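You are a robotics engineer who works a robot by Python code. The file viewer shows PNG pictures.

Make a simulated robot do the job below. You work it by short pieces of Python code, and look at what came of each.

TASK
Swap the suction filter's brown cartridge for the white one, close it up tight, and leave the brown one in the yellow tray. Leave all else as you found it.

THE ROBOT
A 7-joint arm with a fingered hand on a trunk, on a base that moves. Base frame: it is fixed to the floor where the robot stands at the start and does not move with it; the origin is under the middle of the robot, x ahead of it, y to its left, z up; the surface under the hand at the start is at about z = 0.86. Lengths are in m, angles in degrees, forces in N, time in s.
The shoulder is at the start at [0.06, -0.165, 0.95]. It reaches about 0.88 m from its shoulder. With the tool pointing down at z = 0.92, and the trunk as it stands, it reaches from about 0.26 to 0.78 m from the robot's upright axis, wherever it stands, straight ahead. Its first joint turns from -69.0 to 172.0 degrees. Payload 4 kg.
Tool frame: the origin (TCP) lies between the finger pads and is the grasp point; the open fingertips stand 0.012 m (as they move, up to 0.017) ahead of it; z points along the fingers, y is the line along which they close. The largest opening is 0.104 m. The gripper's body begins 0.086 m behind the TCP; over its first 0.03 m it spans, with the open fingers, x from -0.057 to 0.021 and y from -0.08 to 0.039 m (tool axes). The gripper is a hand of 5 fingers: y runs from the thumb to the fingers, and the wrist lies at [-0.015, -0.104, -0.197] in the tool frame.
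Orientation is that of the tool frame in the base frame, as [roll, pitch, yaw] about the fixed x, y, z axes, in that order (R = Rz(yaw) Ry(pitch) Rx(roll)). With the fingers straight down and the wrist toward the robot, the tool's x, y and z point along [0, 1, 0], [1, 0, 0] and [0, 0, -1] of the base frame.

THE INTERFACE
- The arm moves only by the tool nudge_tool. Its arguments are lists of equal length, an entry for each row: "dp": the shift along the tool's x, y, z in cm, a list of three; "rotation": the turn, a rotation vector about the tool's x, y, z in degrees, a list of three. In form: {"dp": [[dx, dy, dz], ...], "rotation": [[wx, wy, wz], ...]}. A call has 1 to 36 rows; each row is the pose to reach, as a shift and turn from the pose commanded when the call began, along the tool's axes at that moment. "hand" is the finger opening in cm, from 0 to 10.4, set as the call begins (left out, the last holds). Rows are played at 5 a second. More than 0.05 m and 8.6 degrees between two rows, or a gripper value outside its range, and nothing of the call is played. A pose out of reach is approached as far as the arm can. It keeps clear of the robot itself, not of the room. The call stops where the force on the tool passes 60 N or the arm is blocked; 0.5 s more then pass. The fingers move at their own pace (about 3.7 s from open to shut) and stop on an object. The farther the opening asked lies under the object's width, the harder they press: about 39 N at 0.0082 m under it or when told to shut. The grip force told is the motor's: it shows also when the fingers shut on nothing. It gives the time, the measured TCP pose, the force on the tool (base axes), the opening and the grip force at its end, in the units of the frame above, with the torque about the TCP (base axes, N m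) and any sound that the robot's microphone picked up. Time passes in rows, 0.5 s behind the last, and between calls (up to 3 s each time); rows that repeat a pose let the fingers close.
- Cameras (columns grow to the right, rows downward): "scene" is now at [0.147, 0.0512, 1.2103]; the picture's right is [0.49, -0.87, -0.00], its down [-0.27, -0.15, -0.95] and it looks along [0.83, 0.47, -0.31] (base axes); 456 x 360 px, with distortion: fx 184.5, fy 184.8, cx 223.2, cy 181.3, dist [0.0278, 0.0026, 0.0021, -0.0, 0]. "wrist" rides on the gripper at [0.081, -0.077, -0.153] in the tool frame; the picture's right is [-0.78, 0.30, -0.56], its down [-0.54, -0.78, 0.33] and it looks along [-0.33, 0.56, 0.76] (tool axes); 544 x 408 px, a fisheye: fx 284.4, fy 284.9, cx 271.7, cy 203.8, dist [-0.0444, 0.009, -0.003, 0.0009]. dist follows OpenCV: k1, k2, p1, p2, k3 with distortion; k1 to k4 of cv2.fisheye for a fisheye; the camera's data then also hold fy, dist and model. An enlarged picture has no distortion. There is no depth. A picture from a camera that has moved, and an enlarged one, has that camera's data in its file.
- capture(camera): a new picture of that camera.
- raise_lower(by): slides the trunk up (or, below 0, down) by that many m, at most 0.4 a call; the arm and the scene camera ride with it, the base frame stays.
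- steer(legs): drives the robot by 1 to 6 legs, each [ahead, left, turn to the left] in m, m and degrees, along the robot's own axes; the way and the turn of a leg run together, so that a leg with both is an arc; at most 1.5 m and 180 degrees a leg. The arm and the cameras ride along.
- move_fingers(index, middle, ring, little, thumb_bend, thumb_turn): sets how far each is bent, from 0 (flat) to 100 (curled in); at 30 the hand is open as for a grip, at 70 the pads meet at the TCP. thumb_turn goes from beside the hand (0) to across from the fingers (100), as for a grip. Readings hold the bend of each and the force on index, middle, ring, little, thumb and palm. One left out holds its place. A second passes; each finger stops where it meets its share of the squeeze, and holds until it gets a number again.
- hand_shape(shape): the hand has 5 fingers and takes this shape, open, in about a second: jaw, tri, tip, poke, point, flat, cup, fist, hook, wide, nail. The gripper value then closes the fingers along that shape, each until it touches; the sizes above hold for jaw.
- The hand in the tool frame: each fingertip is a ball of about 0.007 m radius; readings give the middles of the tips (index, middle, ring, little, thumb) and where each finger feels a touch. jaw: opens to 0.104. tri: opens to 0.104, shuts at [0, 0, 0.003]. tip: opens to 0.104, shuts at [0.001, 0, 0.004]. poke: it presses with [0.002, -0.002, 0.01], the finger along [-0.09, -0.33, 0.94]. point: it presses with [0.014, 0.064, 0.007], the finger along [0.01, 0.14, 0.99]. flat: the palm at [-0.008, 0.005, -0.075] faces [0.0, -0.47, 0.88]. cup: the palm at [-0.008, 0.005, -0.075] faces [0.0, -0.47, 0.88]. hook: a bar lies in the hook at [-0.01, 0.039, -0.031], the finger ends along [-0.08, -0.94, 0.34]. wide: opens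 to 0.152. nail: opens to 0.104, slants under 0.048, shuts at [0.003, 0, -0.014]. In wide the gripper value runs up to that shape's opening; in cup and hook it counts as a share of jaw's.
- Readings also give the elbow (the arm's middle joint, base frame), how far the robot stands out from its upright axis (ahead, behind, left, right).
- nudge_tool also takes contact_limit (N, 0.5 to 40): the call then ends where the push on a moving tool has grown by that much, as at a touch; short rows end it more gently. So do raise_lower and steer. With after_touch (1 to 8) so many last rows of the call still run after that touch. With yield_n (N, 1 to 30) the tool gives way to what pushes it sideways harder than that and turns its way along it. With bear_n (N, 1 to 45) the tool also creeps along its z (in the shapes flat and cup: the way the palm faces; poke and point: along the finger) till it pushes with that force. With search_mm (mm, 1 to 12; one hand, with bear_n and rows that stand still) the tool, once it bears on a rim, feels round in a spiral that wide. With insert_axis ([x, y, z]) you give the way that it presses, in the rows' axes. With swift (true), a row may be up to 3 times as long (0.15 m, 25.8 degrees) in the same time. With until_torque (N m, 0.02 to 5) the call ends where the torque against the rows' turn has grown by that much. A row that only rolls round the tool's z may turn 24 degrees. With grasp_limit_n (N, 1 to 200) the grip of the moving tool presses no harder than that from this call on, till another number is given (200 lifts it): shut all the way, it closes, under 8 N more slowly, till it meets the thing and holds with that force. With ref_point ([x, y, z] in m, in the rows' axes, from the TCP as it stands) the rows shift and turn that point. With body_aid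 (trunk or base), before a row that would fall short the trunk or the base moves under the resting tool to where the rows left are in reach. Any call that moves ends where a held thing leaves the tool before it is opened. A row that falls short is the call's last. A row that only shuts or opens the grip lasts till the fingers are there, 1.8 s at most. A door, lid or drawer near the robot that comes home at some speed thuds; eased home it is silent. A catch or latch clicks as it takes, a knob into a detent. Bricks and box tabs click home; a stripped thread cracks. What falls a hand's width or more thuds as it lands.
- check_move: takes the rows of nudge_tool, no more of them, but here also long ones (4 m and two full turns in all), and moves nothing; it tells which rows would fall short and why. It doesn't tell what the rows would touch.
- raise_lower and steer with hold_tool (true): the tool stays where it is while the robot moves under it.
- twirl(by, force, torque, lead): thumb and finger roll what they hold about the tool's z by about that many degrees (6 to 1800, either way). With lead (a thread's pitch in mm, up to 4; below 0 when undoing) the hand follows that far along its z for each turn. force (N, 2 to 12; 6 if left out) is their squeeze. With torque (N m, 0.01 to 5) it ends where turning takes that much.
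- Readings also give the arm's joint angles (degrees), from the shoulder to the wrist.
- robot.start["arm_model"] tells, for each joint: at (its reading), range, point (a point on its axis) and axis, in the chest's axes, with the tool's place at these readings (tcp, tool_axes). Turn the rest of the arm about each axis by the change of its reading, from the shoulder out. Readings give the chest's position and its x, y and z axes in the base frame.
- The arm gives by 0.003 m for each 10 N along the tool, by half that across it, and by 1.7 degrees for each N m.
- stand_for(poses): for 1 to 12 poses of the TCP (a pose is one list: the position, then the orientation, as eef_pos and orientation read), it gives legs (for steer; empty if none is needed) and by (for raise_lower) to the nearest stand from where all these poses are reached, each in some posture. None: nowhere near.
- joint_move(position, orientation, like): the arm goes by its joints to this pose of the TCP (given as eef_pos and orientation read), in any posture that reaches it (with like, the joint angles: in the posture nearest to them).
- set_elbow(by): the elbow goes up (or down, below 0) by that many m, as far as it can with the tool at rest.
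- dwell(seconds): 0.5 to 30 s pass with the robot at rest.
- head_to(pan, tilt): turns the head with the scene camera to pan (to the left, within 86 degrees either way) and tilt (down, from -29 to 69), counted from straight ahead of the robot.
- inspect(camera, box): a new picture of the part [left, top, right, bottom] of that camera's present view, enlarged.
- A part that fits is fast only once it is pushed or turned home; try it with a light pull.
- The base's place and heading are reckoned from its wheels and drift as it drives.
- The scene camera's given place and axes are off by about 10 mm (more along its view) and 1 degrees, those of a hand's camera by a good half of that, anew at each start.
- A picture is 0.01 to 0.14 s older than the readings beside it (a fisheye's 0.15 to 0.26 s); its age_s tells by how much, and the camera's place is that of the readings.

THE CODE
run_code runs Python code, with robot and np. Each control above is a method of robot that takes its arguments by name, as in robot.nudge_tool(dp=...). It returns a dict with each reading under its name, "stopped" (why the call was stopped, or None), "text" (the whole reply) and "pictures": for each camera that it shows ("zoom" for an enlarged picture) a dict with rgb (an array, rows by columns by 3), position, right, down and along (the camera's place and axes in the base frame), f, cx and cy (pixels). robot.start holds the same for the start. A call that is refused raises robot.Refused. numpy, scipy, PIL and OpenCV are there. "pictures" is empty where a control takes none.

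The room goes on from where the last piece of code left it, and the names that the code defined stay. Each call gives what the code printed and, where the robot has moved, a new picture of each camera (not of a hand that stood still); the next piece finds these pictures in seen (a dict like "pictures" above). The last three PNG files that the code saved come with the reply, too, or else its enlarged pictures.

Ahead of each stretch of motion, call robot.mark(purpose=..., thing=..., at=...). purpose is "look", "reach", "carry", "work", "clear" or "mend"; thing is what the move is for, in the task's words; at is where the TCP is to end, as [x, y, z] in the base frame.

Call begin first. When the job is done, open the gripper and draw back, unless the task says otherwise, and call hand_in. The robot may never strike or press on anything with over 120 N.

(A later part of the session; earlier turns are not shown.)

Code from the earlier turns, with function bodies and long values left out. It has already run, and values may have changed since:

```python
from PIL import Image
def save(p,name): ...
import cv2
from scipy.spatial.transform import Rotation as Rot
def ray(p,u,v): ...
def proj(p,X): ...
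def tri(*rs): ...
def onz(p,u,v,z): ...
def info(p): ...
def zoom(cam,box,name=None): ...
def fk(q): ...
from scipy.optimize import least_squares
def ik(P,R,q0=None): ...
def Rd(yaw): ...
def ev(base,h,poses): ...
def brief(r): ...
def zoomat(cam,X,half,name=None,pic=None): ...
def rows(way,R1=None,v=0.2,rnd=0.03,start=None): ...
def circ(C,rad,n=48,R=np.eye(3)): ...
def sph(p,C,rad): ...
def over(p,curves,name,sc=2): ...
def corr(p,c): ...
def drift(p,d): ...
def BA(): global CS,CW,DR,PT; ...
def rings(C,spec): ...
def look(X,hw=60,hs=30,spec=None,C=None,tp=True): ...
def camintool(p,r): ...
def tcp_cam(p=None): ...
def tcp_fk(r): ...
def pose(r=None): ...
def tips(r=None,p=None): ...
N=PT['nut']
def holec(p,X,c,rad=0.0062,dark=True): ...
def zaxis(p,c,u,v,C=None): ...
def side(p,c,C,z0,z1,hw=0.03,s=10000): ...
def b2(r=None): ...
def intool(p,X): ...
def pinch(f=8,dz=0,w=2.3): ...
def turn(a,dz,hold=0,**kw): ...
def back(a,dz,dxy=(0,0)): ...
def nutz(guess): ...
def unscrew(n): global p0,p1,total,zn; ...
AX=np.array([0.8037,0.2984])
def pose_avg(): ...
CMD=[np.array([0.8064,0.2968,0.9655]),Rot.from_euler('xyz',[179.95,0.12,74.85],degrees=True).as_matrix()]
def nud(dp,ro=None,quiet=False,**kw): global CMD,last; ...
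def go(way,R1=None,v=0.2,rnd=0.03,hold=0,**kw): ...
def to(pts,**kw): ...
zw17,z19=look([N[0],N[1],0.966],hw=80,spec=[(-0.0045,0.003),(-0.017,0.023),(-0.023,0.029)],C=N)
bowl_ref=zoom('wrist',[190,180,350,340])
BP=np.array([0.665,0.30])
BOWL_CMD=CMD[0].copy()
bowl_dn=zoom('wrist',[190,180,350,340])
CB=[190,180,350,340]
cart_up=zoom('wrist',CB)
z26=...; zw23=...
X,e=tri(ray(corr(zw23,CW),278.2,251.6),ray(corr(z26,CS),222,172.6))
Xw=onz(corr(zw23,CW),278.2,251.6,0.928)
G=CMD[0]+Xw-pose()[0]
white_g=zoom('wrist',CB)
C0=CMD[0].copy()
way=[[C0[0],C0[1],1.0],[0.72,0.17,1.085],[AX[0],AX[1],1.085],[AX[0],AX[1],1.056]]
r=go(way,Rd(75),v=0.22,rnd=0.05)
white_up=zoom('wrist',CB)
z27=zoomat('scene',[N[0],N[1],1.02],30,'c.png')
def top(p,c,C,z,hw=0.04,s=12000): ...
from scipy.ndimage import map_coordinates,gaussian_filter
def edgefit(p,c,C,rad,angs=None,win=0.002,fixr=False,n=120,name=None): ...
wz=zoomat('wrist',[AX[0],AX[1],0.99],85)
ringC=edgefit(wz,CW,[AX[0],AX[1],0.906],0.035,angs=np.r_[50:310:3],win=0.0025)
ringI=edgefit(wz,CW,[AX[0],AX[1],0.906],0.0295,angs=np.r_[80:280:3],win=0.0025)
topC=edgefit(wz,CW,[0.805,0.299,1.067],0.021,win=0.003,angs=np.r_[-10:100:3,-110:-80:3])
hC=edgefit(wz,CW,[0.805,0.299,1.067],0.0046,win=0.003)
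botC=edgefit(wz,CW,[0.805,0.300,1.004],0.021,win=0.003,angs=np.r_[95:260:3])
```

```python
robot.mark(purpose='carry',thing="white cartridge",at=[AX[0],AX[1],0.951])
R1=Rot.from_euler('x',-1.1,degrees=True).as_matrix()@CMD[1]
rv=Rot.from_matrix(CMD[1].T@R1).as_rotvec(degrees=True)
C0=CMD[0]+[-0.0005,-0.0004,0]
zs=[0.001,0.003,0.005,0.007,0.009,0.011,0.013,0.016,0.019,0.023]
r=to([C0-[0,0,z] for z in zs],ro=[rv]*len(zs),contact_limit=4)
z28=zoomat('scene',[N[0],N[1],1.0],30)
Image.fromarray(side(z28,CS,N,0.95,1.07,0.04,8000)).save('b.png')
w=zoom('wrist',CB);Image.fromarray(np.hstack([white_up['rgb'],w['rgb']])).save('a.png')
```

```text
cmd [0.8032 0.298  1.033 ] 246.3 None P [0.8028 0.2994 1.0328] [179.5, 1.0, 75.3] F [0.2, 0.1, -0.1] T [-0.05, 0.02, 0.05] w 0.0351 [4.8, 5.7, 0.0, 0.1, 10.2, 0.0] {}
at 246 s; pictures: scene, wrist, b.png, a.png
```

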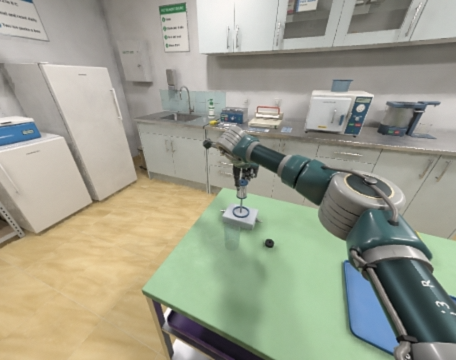

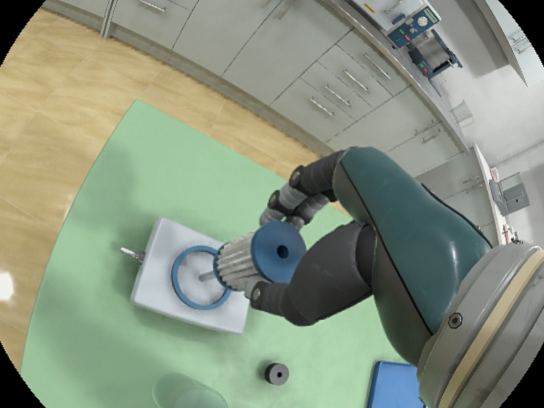

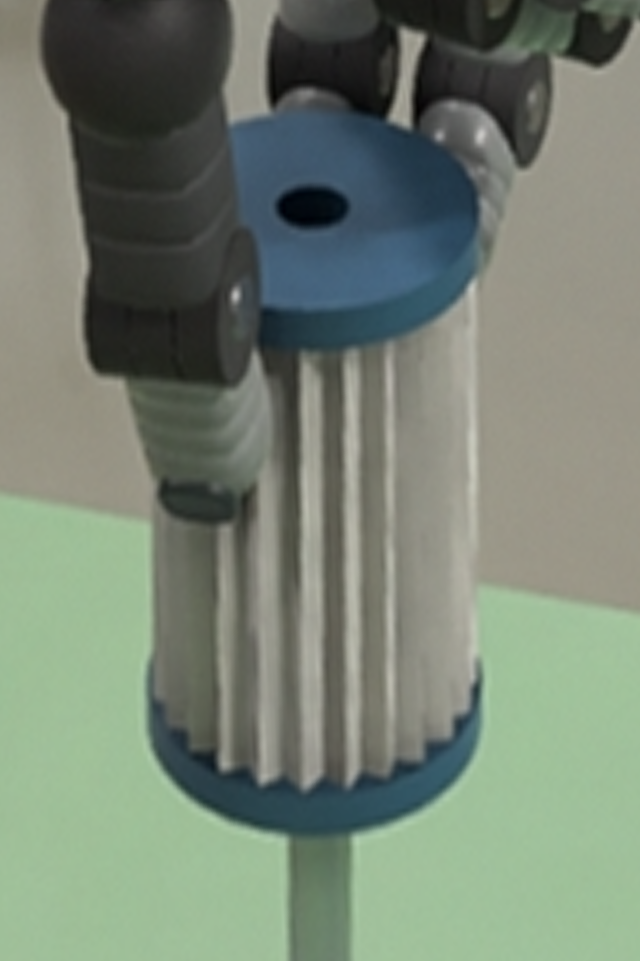

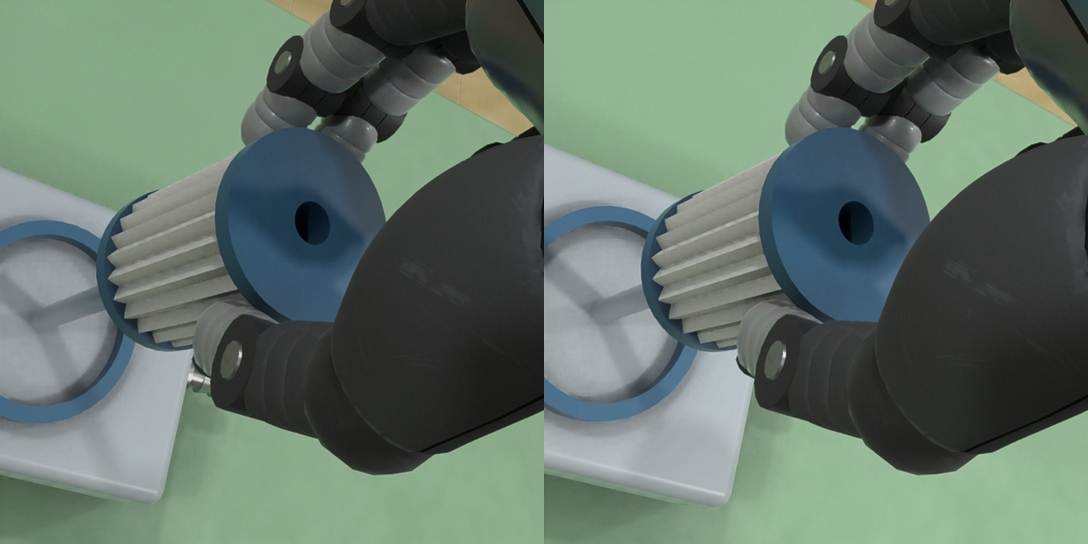

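```python
C0=CMD[0]+[0.0002,-0.0006,0]
zs=list(np.arange(1.028,0.96,-0.005))+list(np.arange(0.959,0.944,-0.002))
r=to([[C0[0],C0[1],z] for z in zs],contact_limit=6)
zw24,z29=look([N[0],N[1],0.95],hw=80,spec=[(-0.0045,0.003),(-0.0377,0.021),(-0.101,0.021)],C=N,tp=False)
```

```text
cmd [0.8034 0.2974 0.9508] 251.4 stopped in row 22: the force on the tool changed by as much as was asked; the commanded pose now lies on the row's line, as far along as the tool got P [0.8034 0.2995 0.9503] [179.5, 1.0, 75.3] F [1.0, 0.1, 2.3] T [0.02, 0.0, 0.03] w 0.0348 [5.1, 7.1, 0.0, 0.0, 10.7, 0.1] {}
at 251 s; pictures: scene, wrist, a.png, b.png
```

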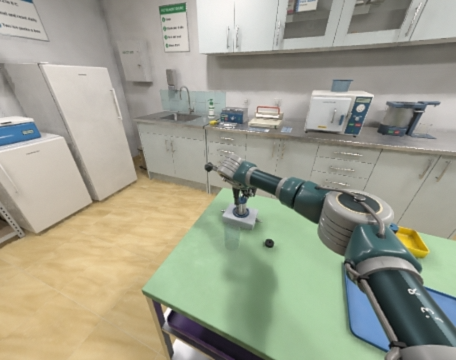

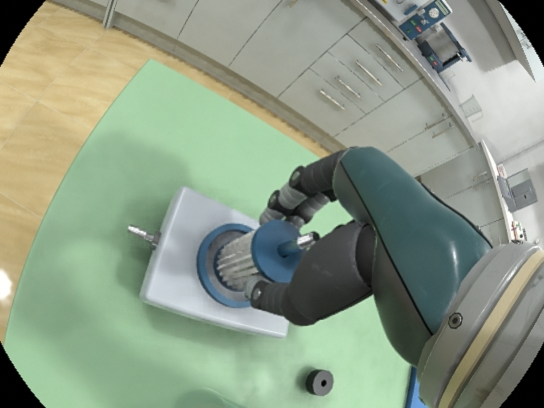

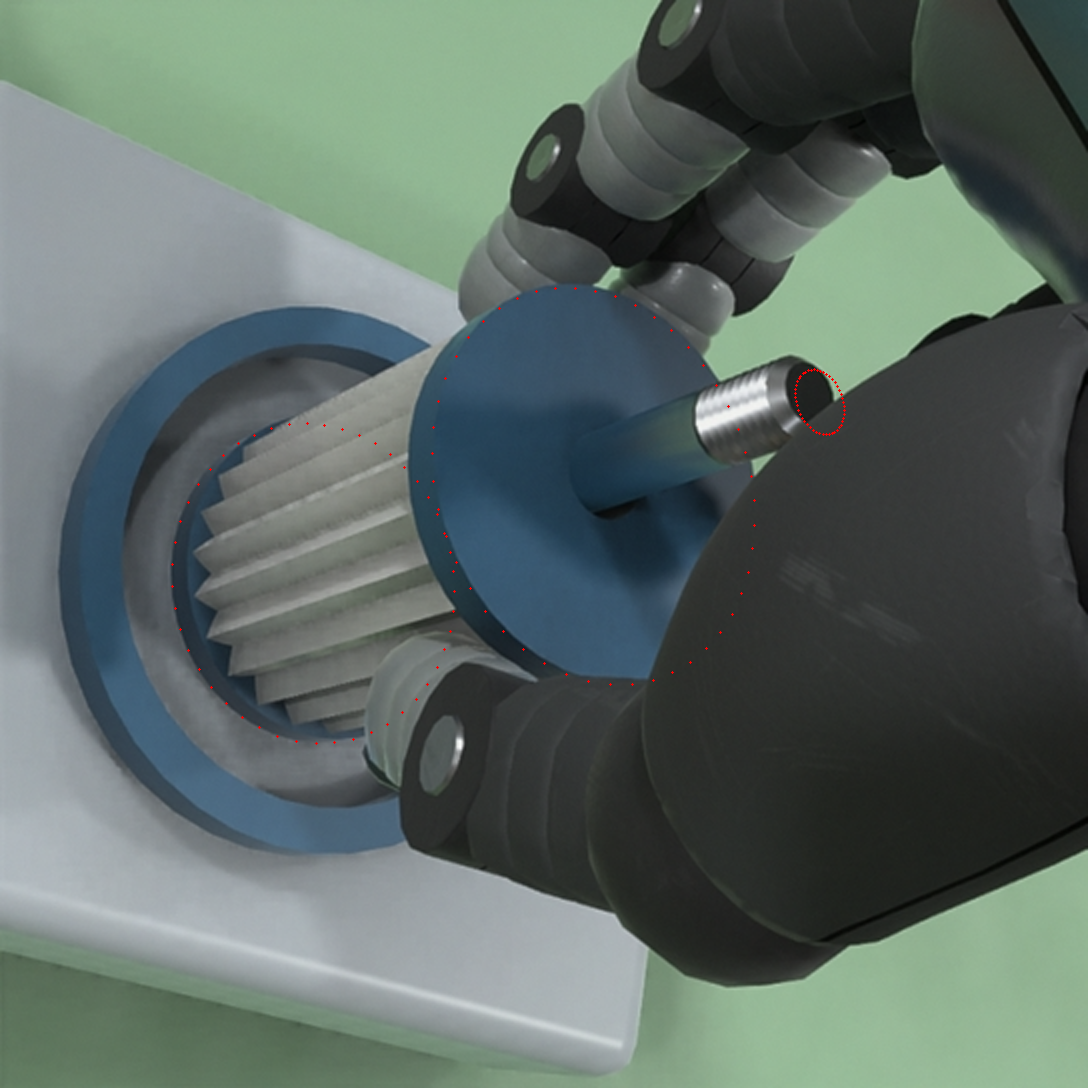

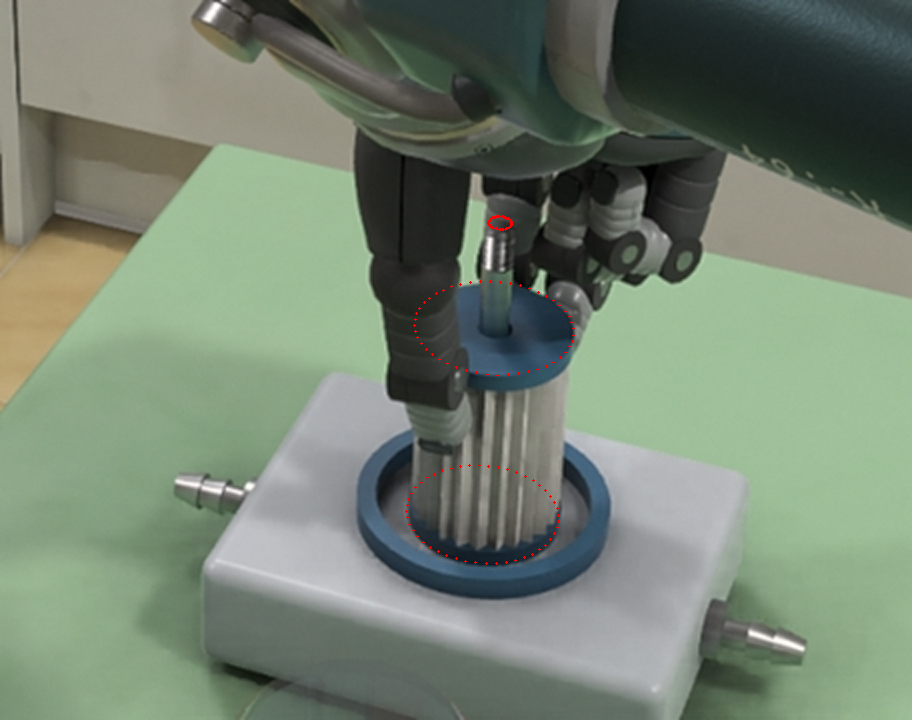

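```python
C0=CMD[0].copy()
RB=Rot.from_euler('xyz',[180,0.05,74.85],degrees=True).as_matrix()
robot.mark(purpose='clear',thing="white cartridge",at=list(C0+[0,0,0.04]))
r=to([C0+[0,0,z] for z in (0,0,0,0.001,0.008,0.022,0.04)],hand=7.6)
robot.mark(purpose='reach',thing="suction filter's clear bowl",at=list(BOWL_CMD))
r=go([[C0[0],C0[1],1.04],[BP[0],BP[1],1.04],[BP[0],BP[1],0.927]],RB,v=0.18,rnd=0.03)
w=zoom('wrist',CB)
def enh(a):
    a=a.astype(np.float32);b=cv2.GaussianBlur(a,(0,0),10);return np.clip(b+3*(cv2.GaussianBlur(a,(0,0),0.8)-b),0,255).astype(np.uint8)
Image.fromarray(np.hstack([enh(bowl_dn['rgb']),enh(w['rgb'])])).save('a.png')
def bowlfit(p,ztop):
    P,R=tcp_cam(p)
    h=edgefit(p,CW,[P[0],P[1],ztop],0.0047,win=0.0022,fixr=False)
    b=edgefit(p,CW,[P[0],P[1],ztop-0.084],0.029,win=0.002,angs=np.r_[90:250:3])
    print('hole',h,R.T@(h[0]-P),'bot',b,R.T@(b[0]-P));return h,b
for p in (bowl_dn,w): h,b=bowlfit(p,0.945)
over(corr(w,CW),[circ(k[0],k[1]) for k in (h,b)],'b.png')
```

```text
cmd [0.8034 0.2974 0.9908] 254.5 None P [0.8039 0.2984 0.9877] [179.5, 1.0, 75.3] F [-0.1, 0.0, 0.1] T [-0.03, 0.01, -0.01] w 0.076 [0.1, 0.0, 0.1, 0.1, 0.0, 0.0] {}
cmd [0.665 0.3   0.927] 257.3 None P [0.6655 0.3009 0.9253] [-180.0, -0.1, 75.2] F [0.0, -0.1, 0.4] T [-0.01, -0.02, 0.01] w 0.0761 [0.0, 0.1, 0.0, 0.0, 0.0, 0.0] {}
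hole (array([0.6647, 0.2992, 0.945 ]), np.float64(0.004666818601076622), 113, 120) [-0.0004  0.0009 -0.0184] bot (array([0.6642, 0.2992, 0.861 ]), np.float64(0.029088745189112687), 47, 54) [-0.0006  0.0006  0.0656]
hole (array([0.6636, 0.3011, 0.945 ]), np.float64(0.004618860829803703), 107, 120) [-0.0002 -0.0019 -0.0197] bot (array([0.6635, 0.301 , 0.861 ]), np.float64(0.02883097672886607), 46, 54) [-0.0007 -0.0019  0.0643]
at 257 s; pictures: scene, wrist, a.png, b.png
```

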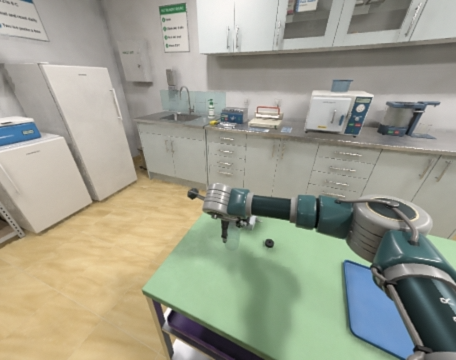

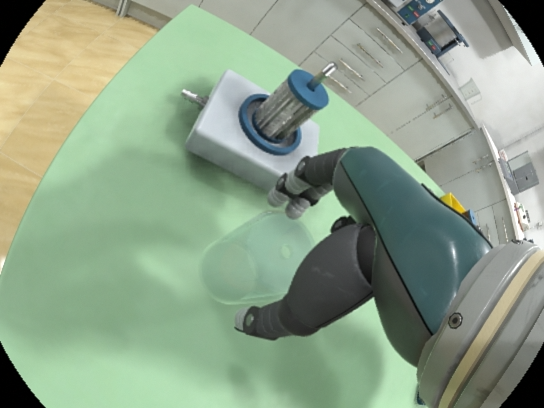

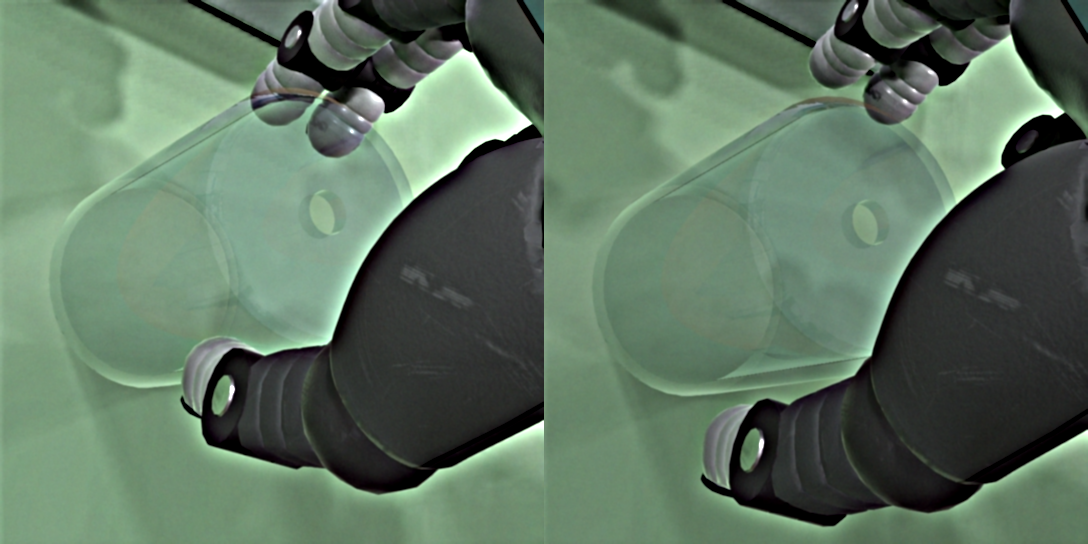

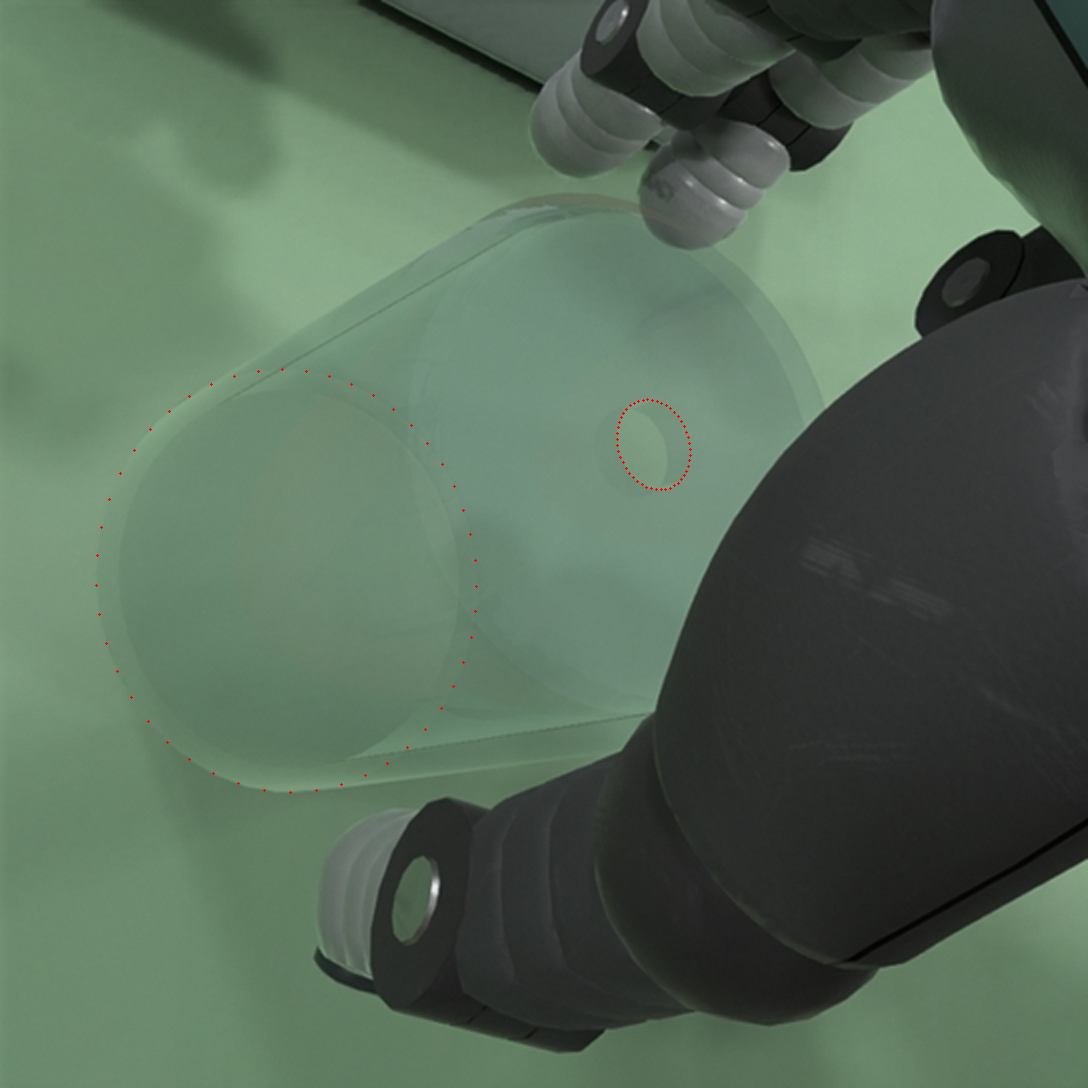

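```python
r=nud([[0,-0.22,0]]*7,hand=4.8,grasp_limit_n=10)
if r['finger forces'][4]>5:
    robot.mark(purpose='carry',thing="suction filter's clear bowl",at=[AX[0],AX[1],0.9645])
    C0=CMD[0].copy()
    r=go([[C0[0],C0[1],1.095],[AX[0],AX[1]-0.0005,1.095],[AX[0],AX[1]-0.0005,1.04]],None,v=0.2,rnd=0.05)
    w=zoom('wrist',CB);h,b=bowlfit(w,pose()[0][2]+0.019)
    wz=zoomat('wrist',[AX[0],AX[1],0.99],85)
    ringI=edgefit(wz,CW,[AX[0],AX[1],0.906],0.0296,angs=np.r_[90:270:3],win=0.0025);print('ring in',ringI)
    over(corr(wz,CW),[circ(k[0],k[1]) for k in (h,b,ringI)],'b.png')
    if np.linalg.norm(b[0][:2]-ringI[0][:2])<0.003:
        d=(ringI[0]-(h[0]+b[0])/2)[:2];print(d)
        r=go([[CMD[0][0]+d[0],CMD[0][1]+d[1],0.985]],None,v=0.08)
        w=zoom('wrist',CB);h,b=bowlfit(w,pose()[0][2]+0.019)
        over(corr(w,CW),[circ(k[0],k[1]) for k in (h,b)],'a.png')
        z30=zoomat('scene',[N[0],N[1],0.96],30)
        Image.fromarray(side(z30,CS,N,0.87,1.03,0.045,6500)).save('c.png')
```

```text
cmd [0.6629 0.3006 0.927 ] 259.7 None P [0.6635 0.3017 0.9258] [-180.0, -0.1, 75.3] F [0.16, 0.1, 0.55] T [-0.01, 0.04, 0.0] w 0.0509 [3.4, 5.7, 0.0, 0.1, 8.7, 0.0] {}
cmd [0.8037 0.2979 1.04  ] 262.9 None P [0.8051 0.2998 1.0392] [180.0, -0.1, 75.2] F [0.0, -0.4, -0.7] T [-0.01, 0.0, -0.02] w 0.0502 [3.3, 5.9, 0.0, 0.1, 9.6, 0.0] {}
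hole (array([0.805 , 0.2987, 1.0582]), np.float64(0.004694390435205307), 100, 120) [-0.001   0.0001 -0.019 ] bot (array([0.8041, 0.2982, 0.9742]), np.float64(0.029017351895575035), 30, 54) [-0.0022 -0.0006  0.065 ]
ring in (array([0.8046, 0.299 , 0.906 ]), np.float64(0.02974906741439368), 59, 60)
[0.     0.0006]
cmd [0.8037 0.2985 0.985 ] 265.1 None P [0.8043 0.2994 0.9837] [180.0, -0.1, 75.2] F [0.3, 0.6, -0.4] T [0.03, 0.03, -0.01] w 0.0502 [3.2, 5.9, 0.0, 0.0, 9.6, 0.0] {}
hole (array([0.8041, 0.2982, 1.0027]), np.float64(0.004687504063625223), 83, 120) [-0.0011  0.0001 -0.019 ] bot (array([0.8048, 0.2965, 0.9187]), np.float64(0.03030534939686113), 21, 54) [-0.0029  0.0014  0.065 ]
at 265 s; pictures: scene, wrist, b.png, a.png, c.png
```

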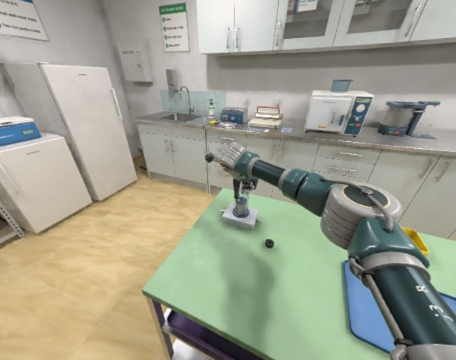

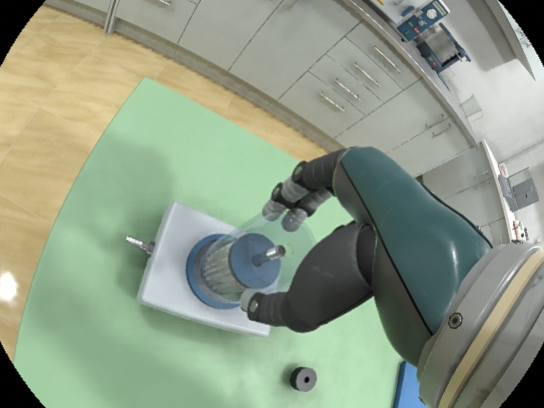

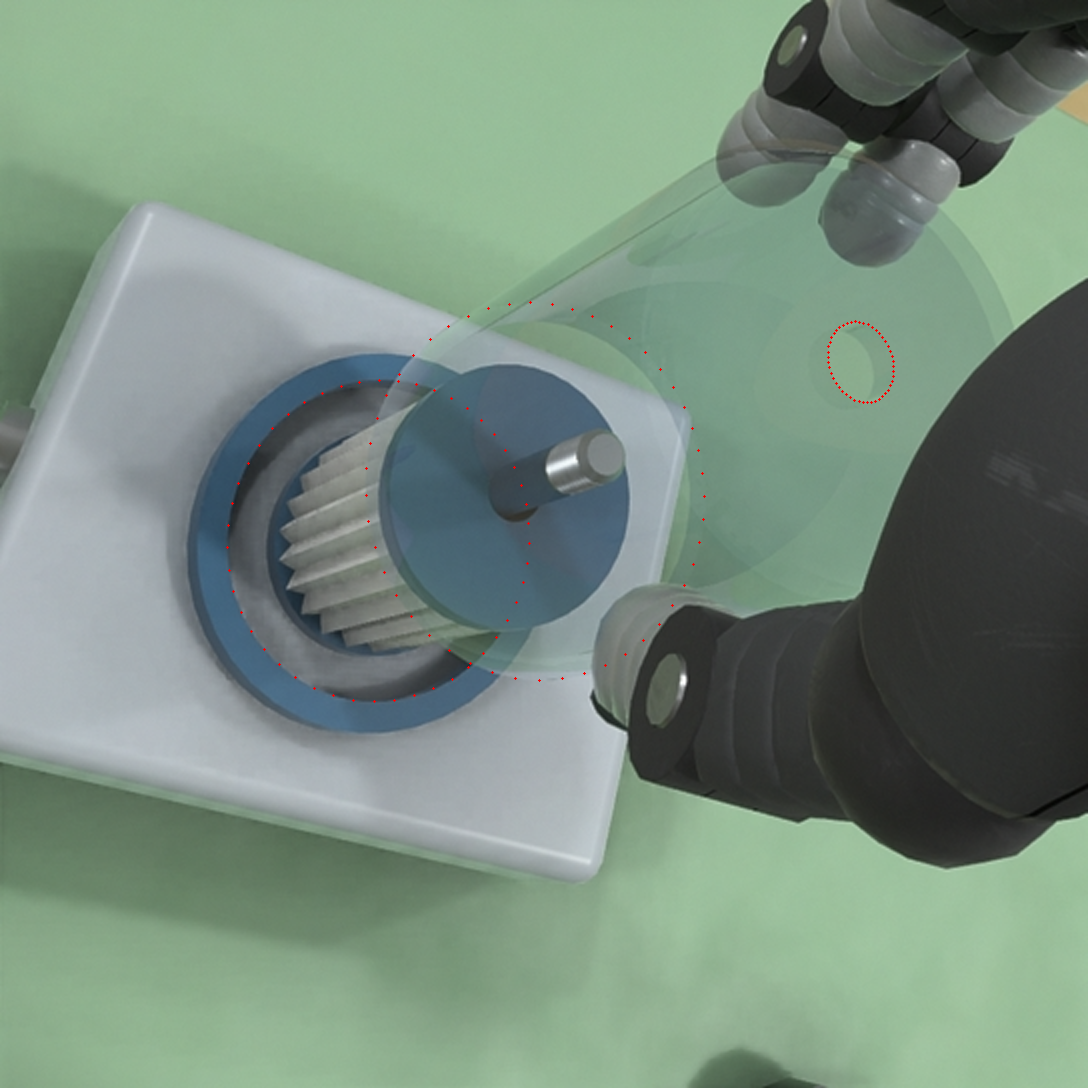

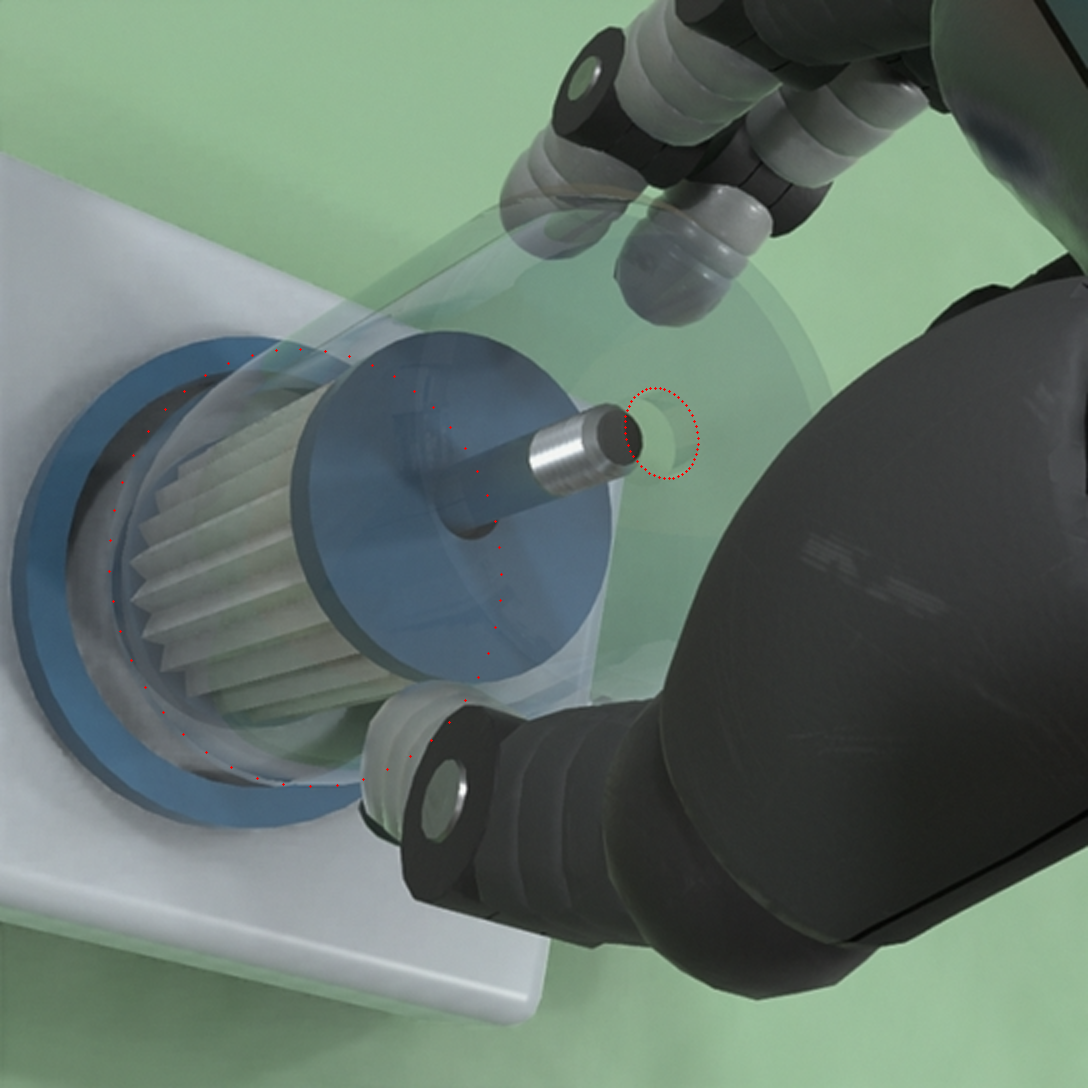

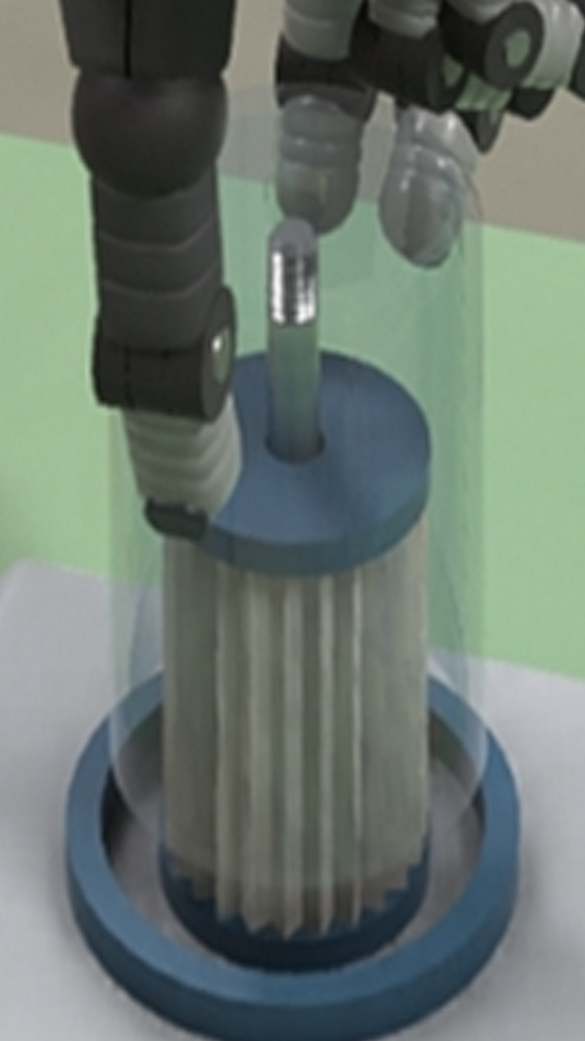

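```python
print(onz(corr(w,CW),309.3,217.3,0.9955),h[0])
R1=Rot.from_euler('xy',[0.5,-0.5],degrees=True).as_matrix()@CMD[1]
rv=Rot.from_matrix(CMD[1].T@R1).as_rotvec(degrees=True)
C0=CMD[0]+[0.0002,0.0003,0]
zs=np.arange(0.984,0.958,-0.002)
r=to([[C0[0],C0[1],z] for z in zs],ro=[rv]*len(zs),contact_limit=5)
w=zoom('wrist',CB)
Image.fromarray(np.hstack([bowl_ref['rgb'],w['rgb']])).save('a.png')
z31=zoomat('scene',[N[0],N[1],0.966],30)
Image.fromarray(np.hstack([side(p,CS,N,0.87,1.01,0.045,6000) for p in (z19,z31)])).save('c.png')
```

```text
[0.8053 0.2986 0.9955] [0.8041 0.2982 1.0027]
cmd [0.8039 0.2988 0.9674] 268.1 stopped in row 13: the force on the tool changed by as much as was asked; the commanded pose now lies on the row's line, as far along as the tool got P [0.8025 0.2999 0.9673] [179.6, -0.6, 75.2] F [0.4, 0.1, 1.7] T [0.03, 0.01, 0.03] w 0.0509 [4.5, 5.3, 0.0, 0.1, 8.8, 0.0] {}
at 268 s; pictures: scene, wrist, a.png, c.png
```

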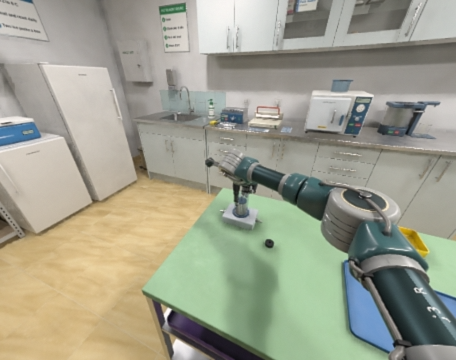

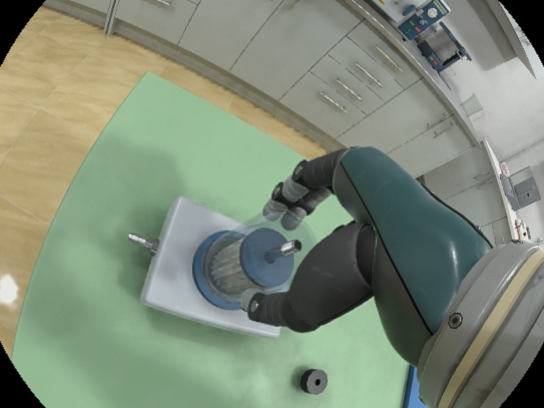

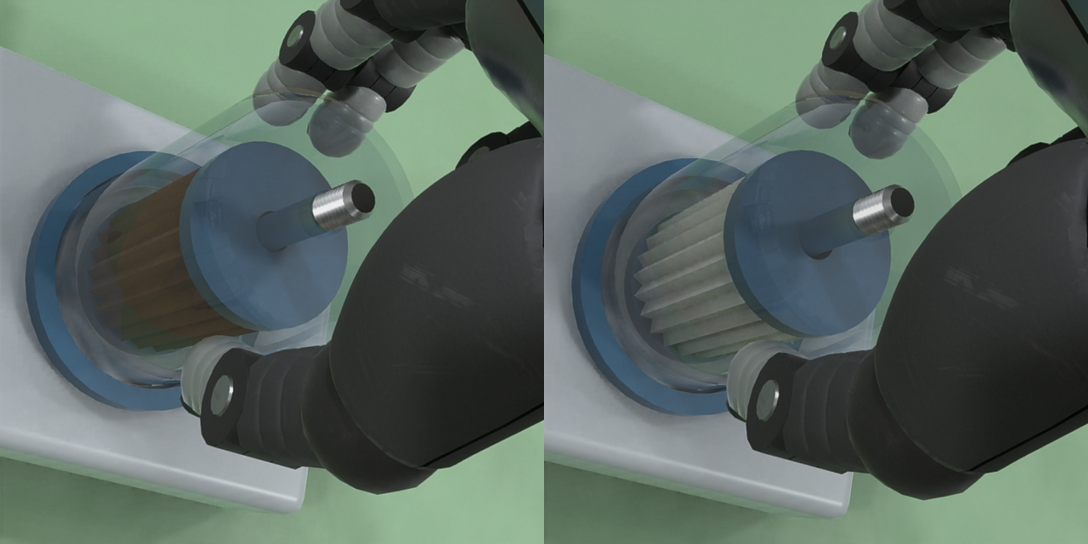

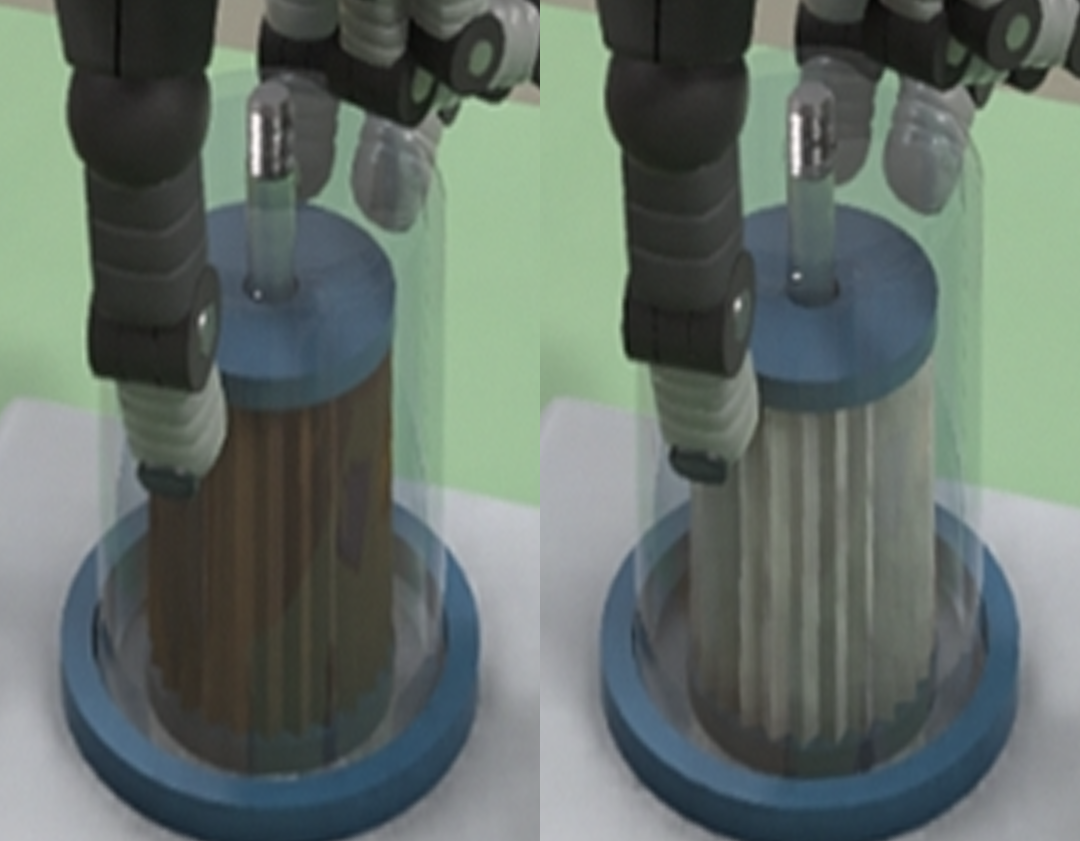

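```python
Image.fromarray(np.hstack([enh(side(p,CS,N,0.87,1.01,0.045,6000)) for p in (z19,z31)])).save('c.png')
wz=zoomat('wrist',[N[0],N[1],0.966],80)
Image.fromarray(np.hstack([enh(top(p,CW,N,0.906,0.042,7500)[0]) for p in (zw17,wz)])).save('b.png')
Image.fromarray(np.hstack([enh(top(p,CW,N,0.983,0.035,9000)[0]) for p in (zw17,wz)])).save('a.png')
```

```text
at 268 s; pictures: c.png, b.png, a.png
```

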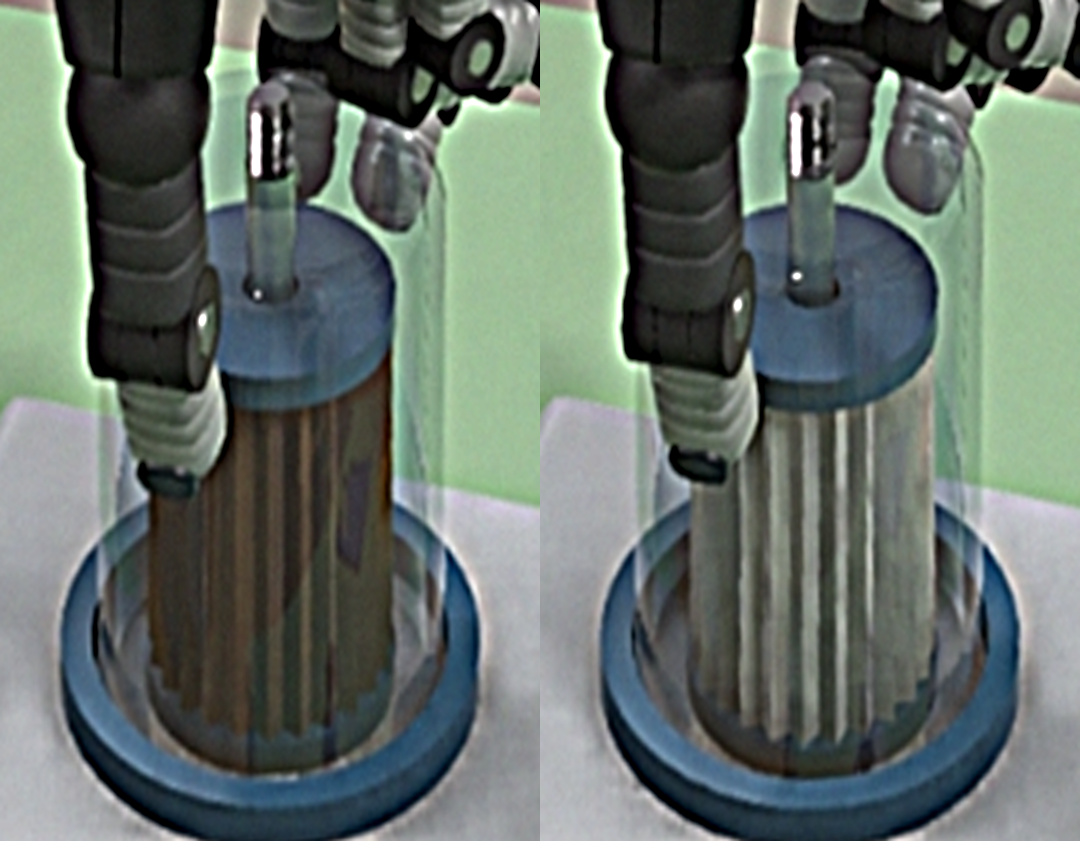

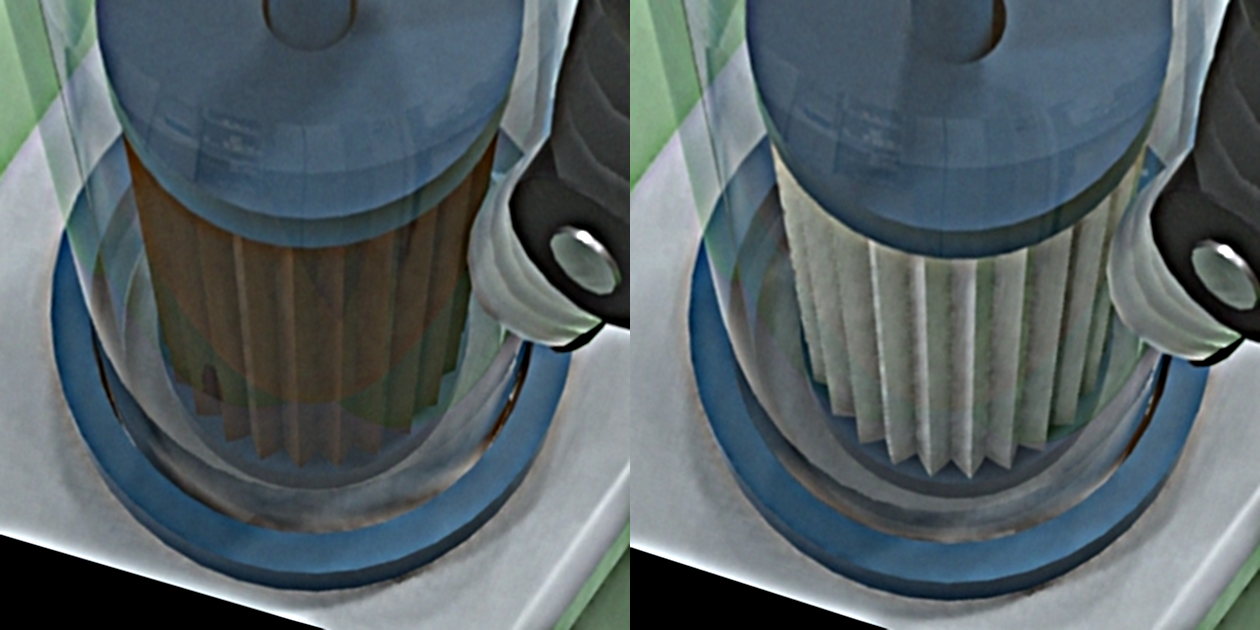

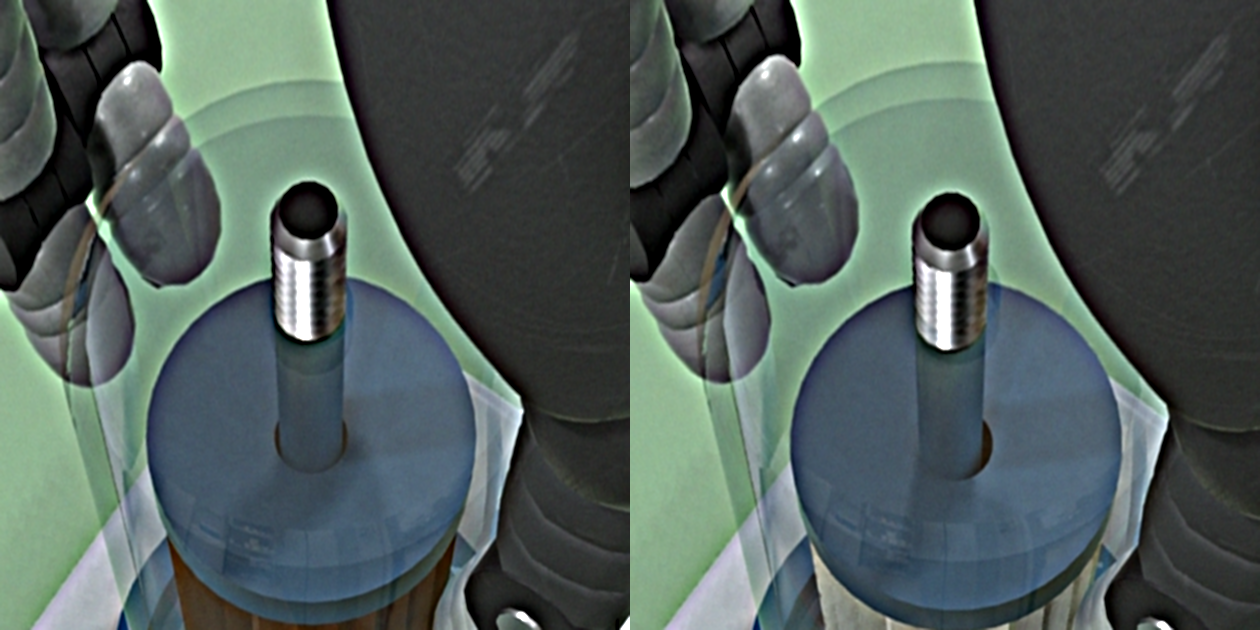

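```python
robot.mark(purpose='work',thing="suction filter's clear bowl",at=[AX[0],AX[1],0.9645])
C0=CMD[0]+[0.0005,0.0001,0]
r=to([C0-[0,0,z] for z in np.arange(0.0007,0.0058,0.0007)],contact_limit=8);print(r['text'])
z31=zoomat('scene',[N[0],N[1],0.966],30)
Image.fromarray(np.hstack([enh(side(p,CS,N,0.87,1.01,0.045,6000)) for p in (z19,z31)])).save('c.png')
wz=zoomat('wrist',[N[0],N[1],0.966],80)
Image.fromarray(np.hstack([enh(top(p,CW,N,0.983,0.035,9000)[0]) for p in (zw17,wz)])).save('a.png')
```

```text
cmd [0.8044 0.2989 0.9618] 270.0 None P [0.805  0.2994 0.9641] [179.6, -0.6, 75.2] F [0.5, -0.2, 5.1] T [0.03, 0.13, 0.02] w 0.051 [4.6, 5.4, 0.0, 0.0, 9.6, 0.0] {}
time: 270.0
eef_pos: [0.8045, 0.2999, 0.9639]
orientation: [179.6, -0.6, 75.2]
contact_force: [0.5, -0.2, 5.1]
torque: [0.03, 0.13, 0.02]
width: 0.051
finger_force: 10.0
shape: tri
bend: [51.0, 50.0, 100.0, 100.0, 51.0, 100.0]
finger forces: [4.6, 5.4, 0.0, 0.0, 9.6, 0.0]
fingertips: [[0.0088, 0.0328, 0.004], [-0.0079, 0.0341, 0.004], [-0.025, -0.0042, -0.0665], [-0.0371, -0.0064, -0.07], [0.0008, -0.0329, 0.0026]]
touch: [[0.007, 0.0276, 0.0041], [-0.0081, 0.0288, 0.0035], -, -, [0.0, -0.0272, 0.0023]]
joint angles: [93.0, 17.6, -94.0, 58.5, -122.7, 79.7, -100.7]
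elbow: [0.5197, 0.0417, 1.1667]
joints allow a turn about the tool's z of: [40.0, -60.0]
trunk travel left (down, up): [-0.646, 0.264]
robot x, y, heading: [0.0706, 0.1466, 19.7]
stands out: [0.801, 0.24, 0.24, 0.321]
chest position: [0.0713, 0.1449, 1.1508]
chest axes: [[0.9417, 0.3365, -0.0031], [-0.3365, 0.9417, 0.0017], [0.0035, -0.0006, 1.0]]
head pan, tilt: [-2.9, 30.0]
at 270 s; pictures: scene, wrist, c.png, a.png
```

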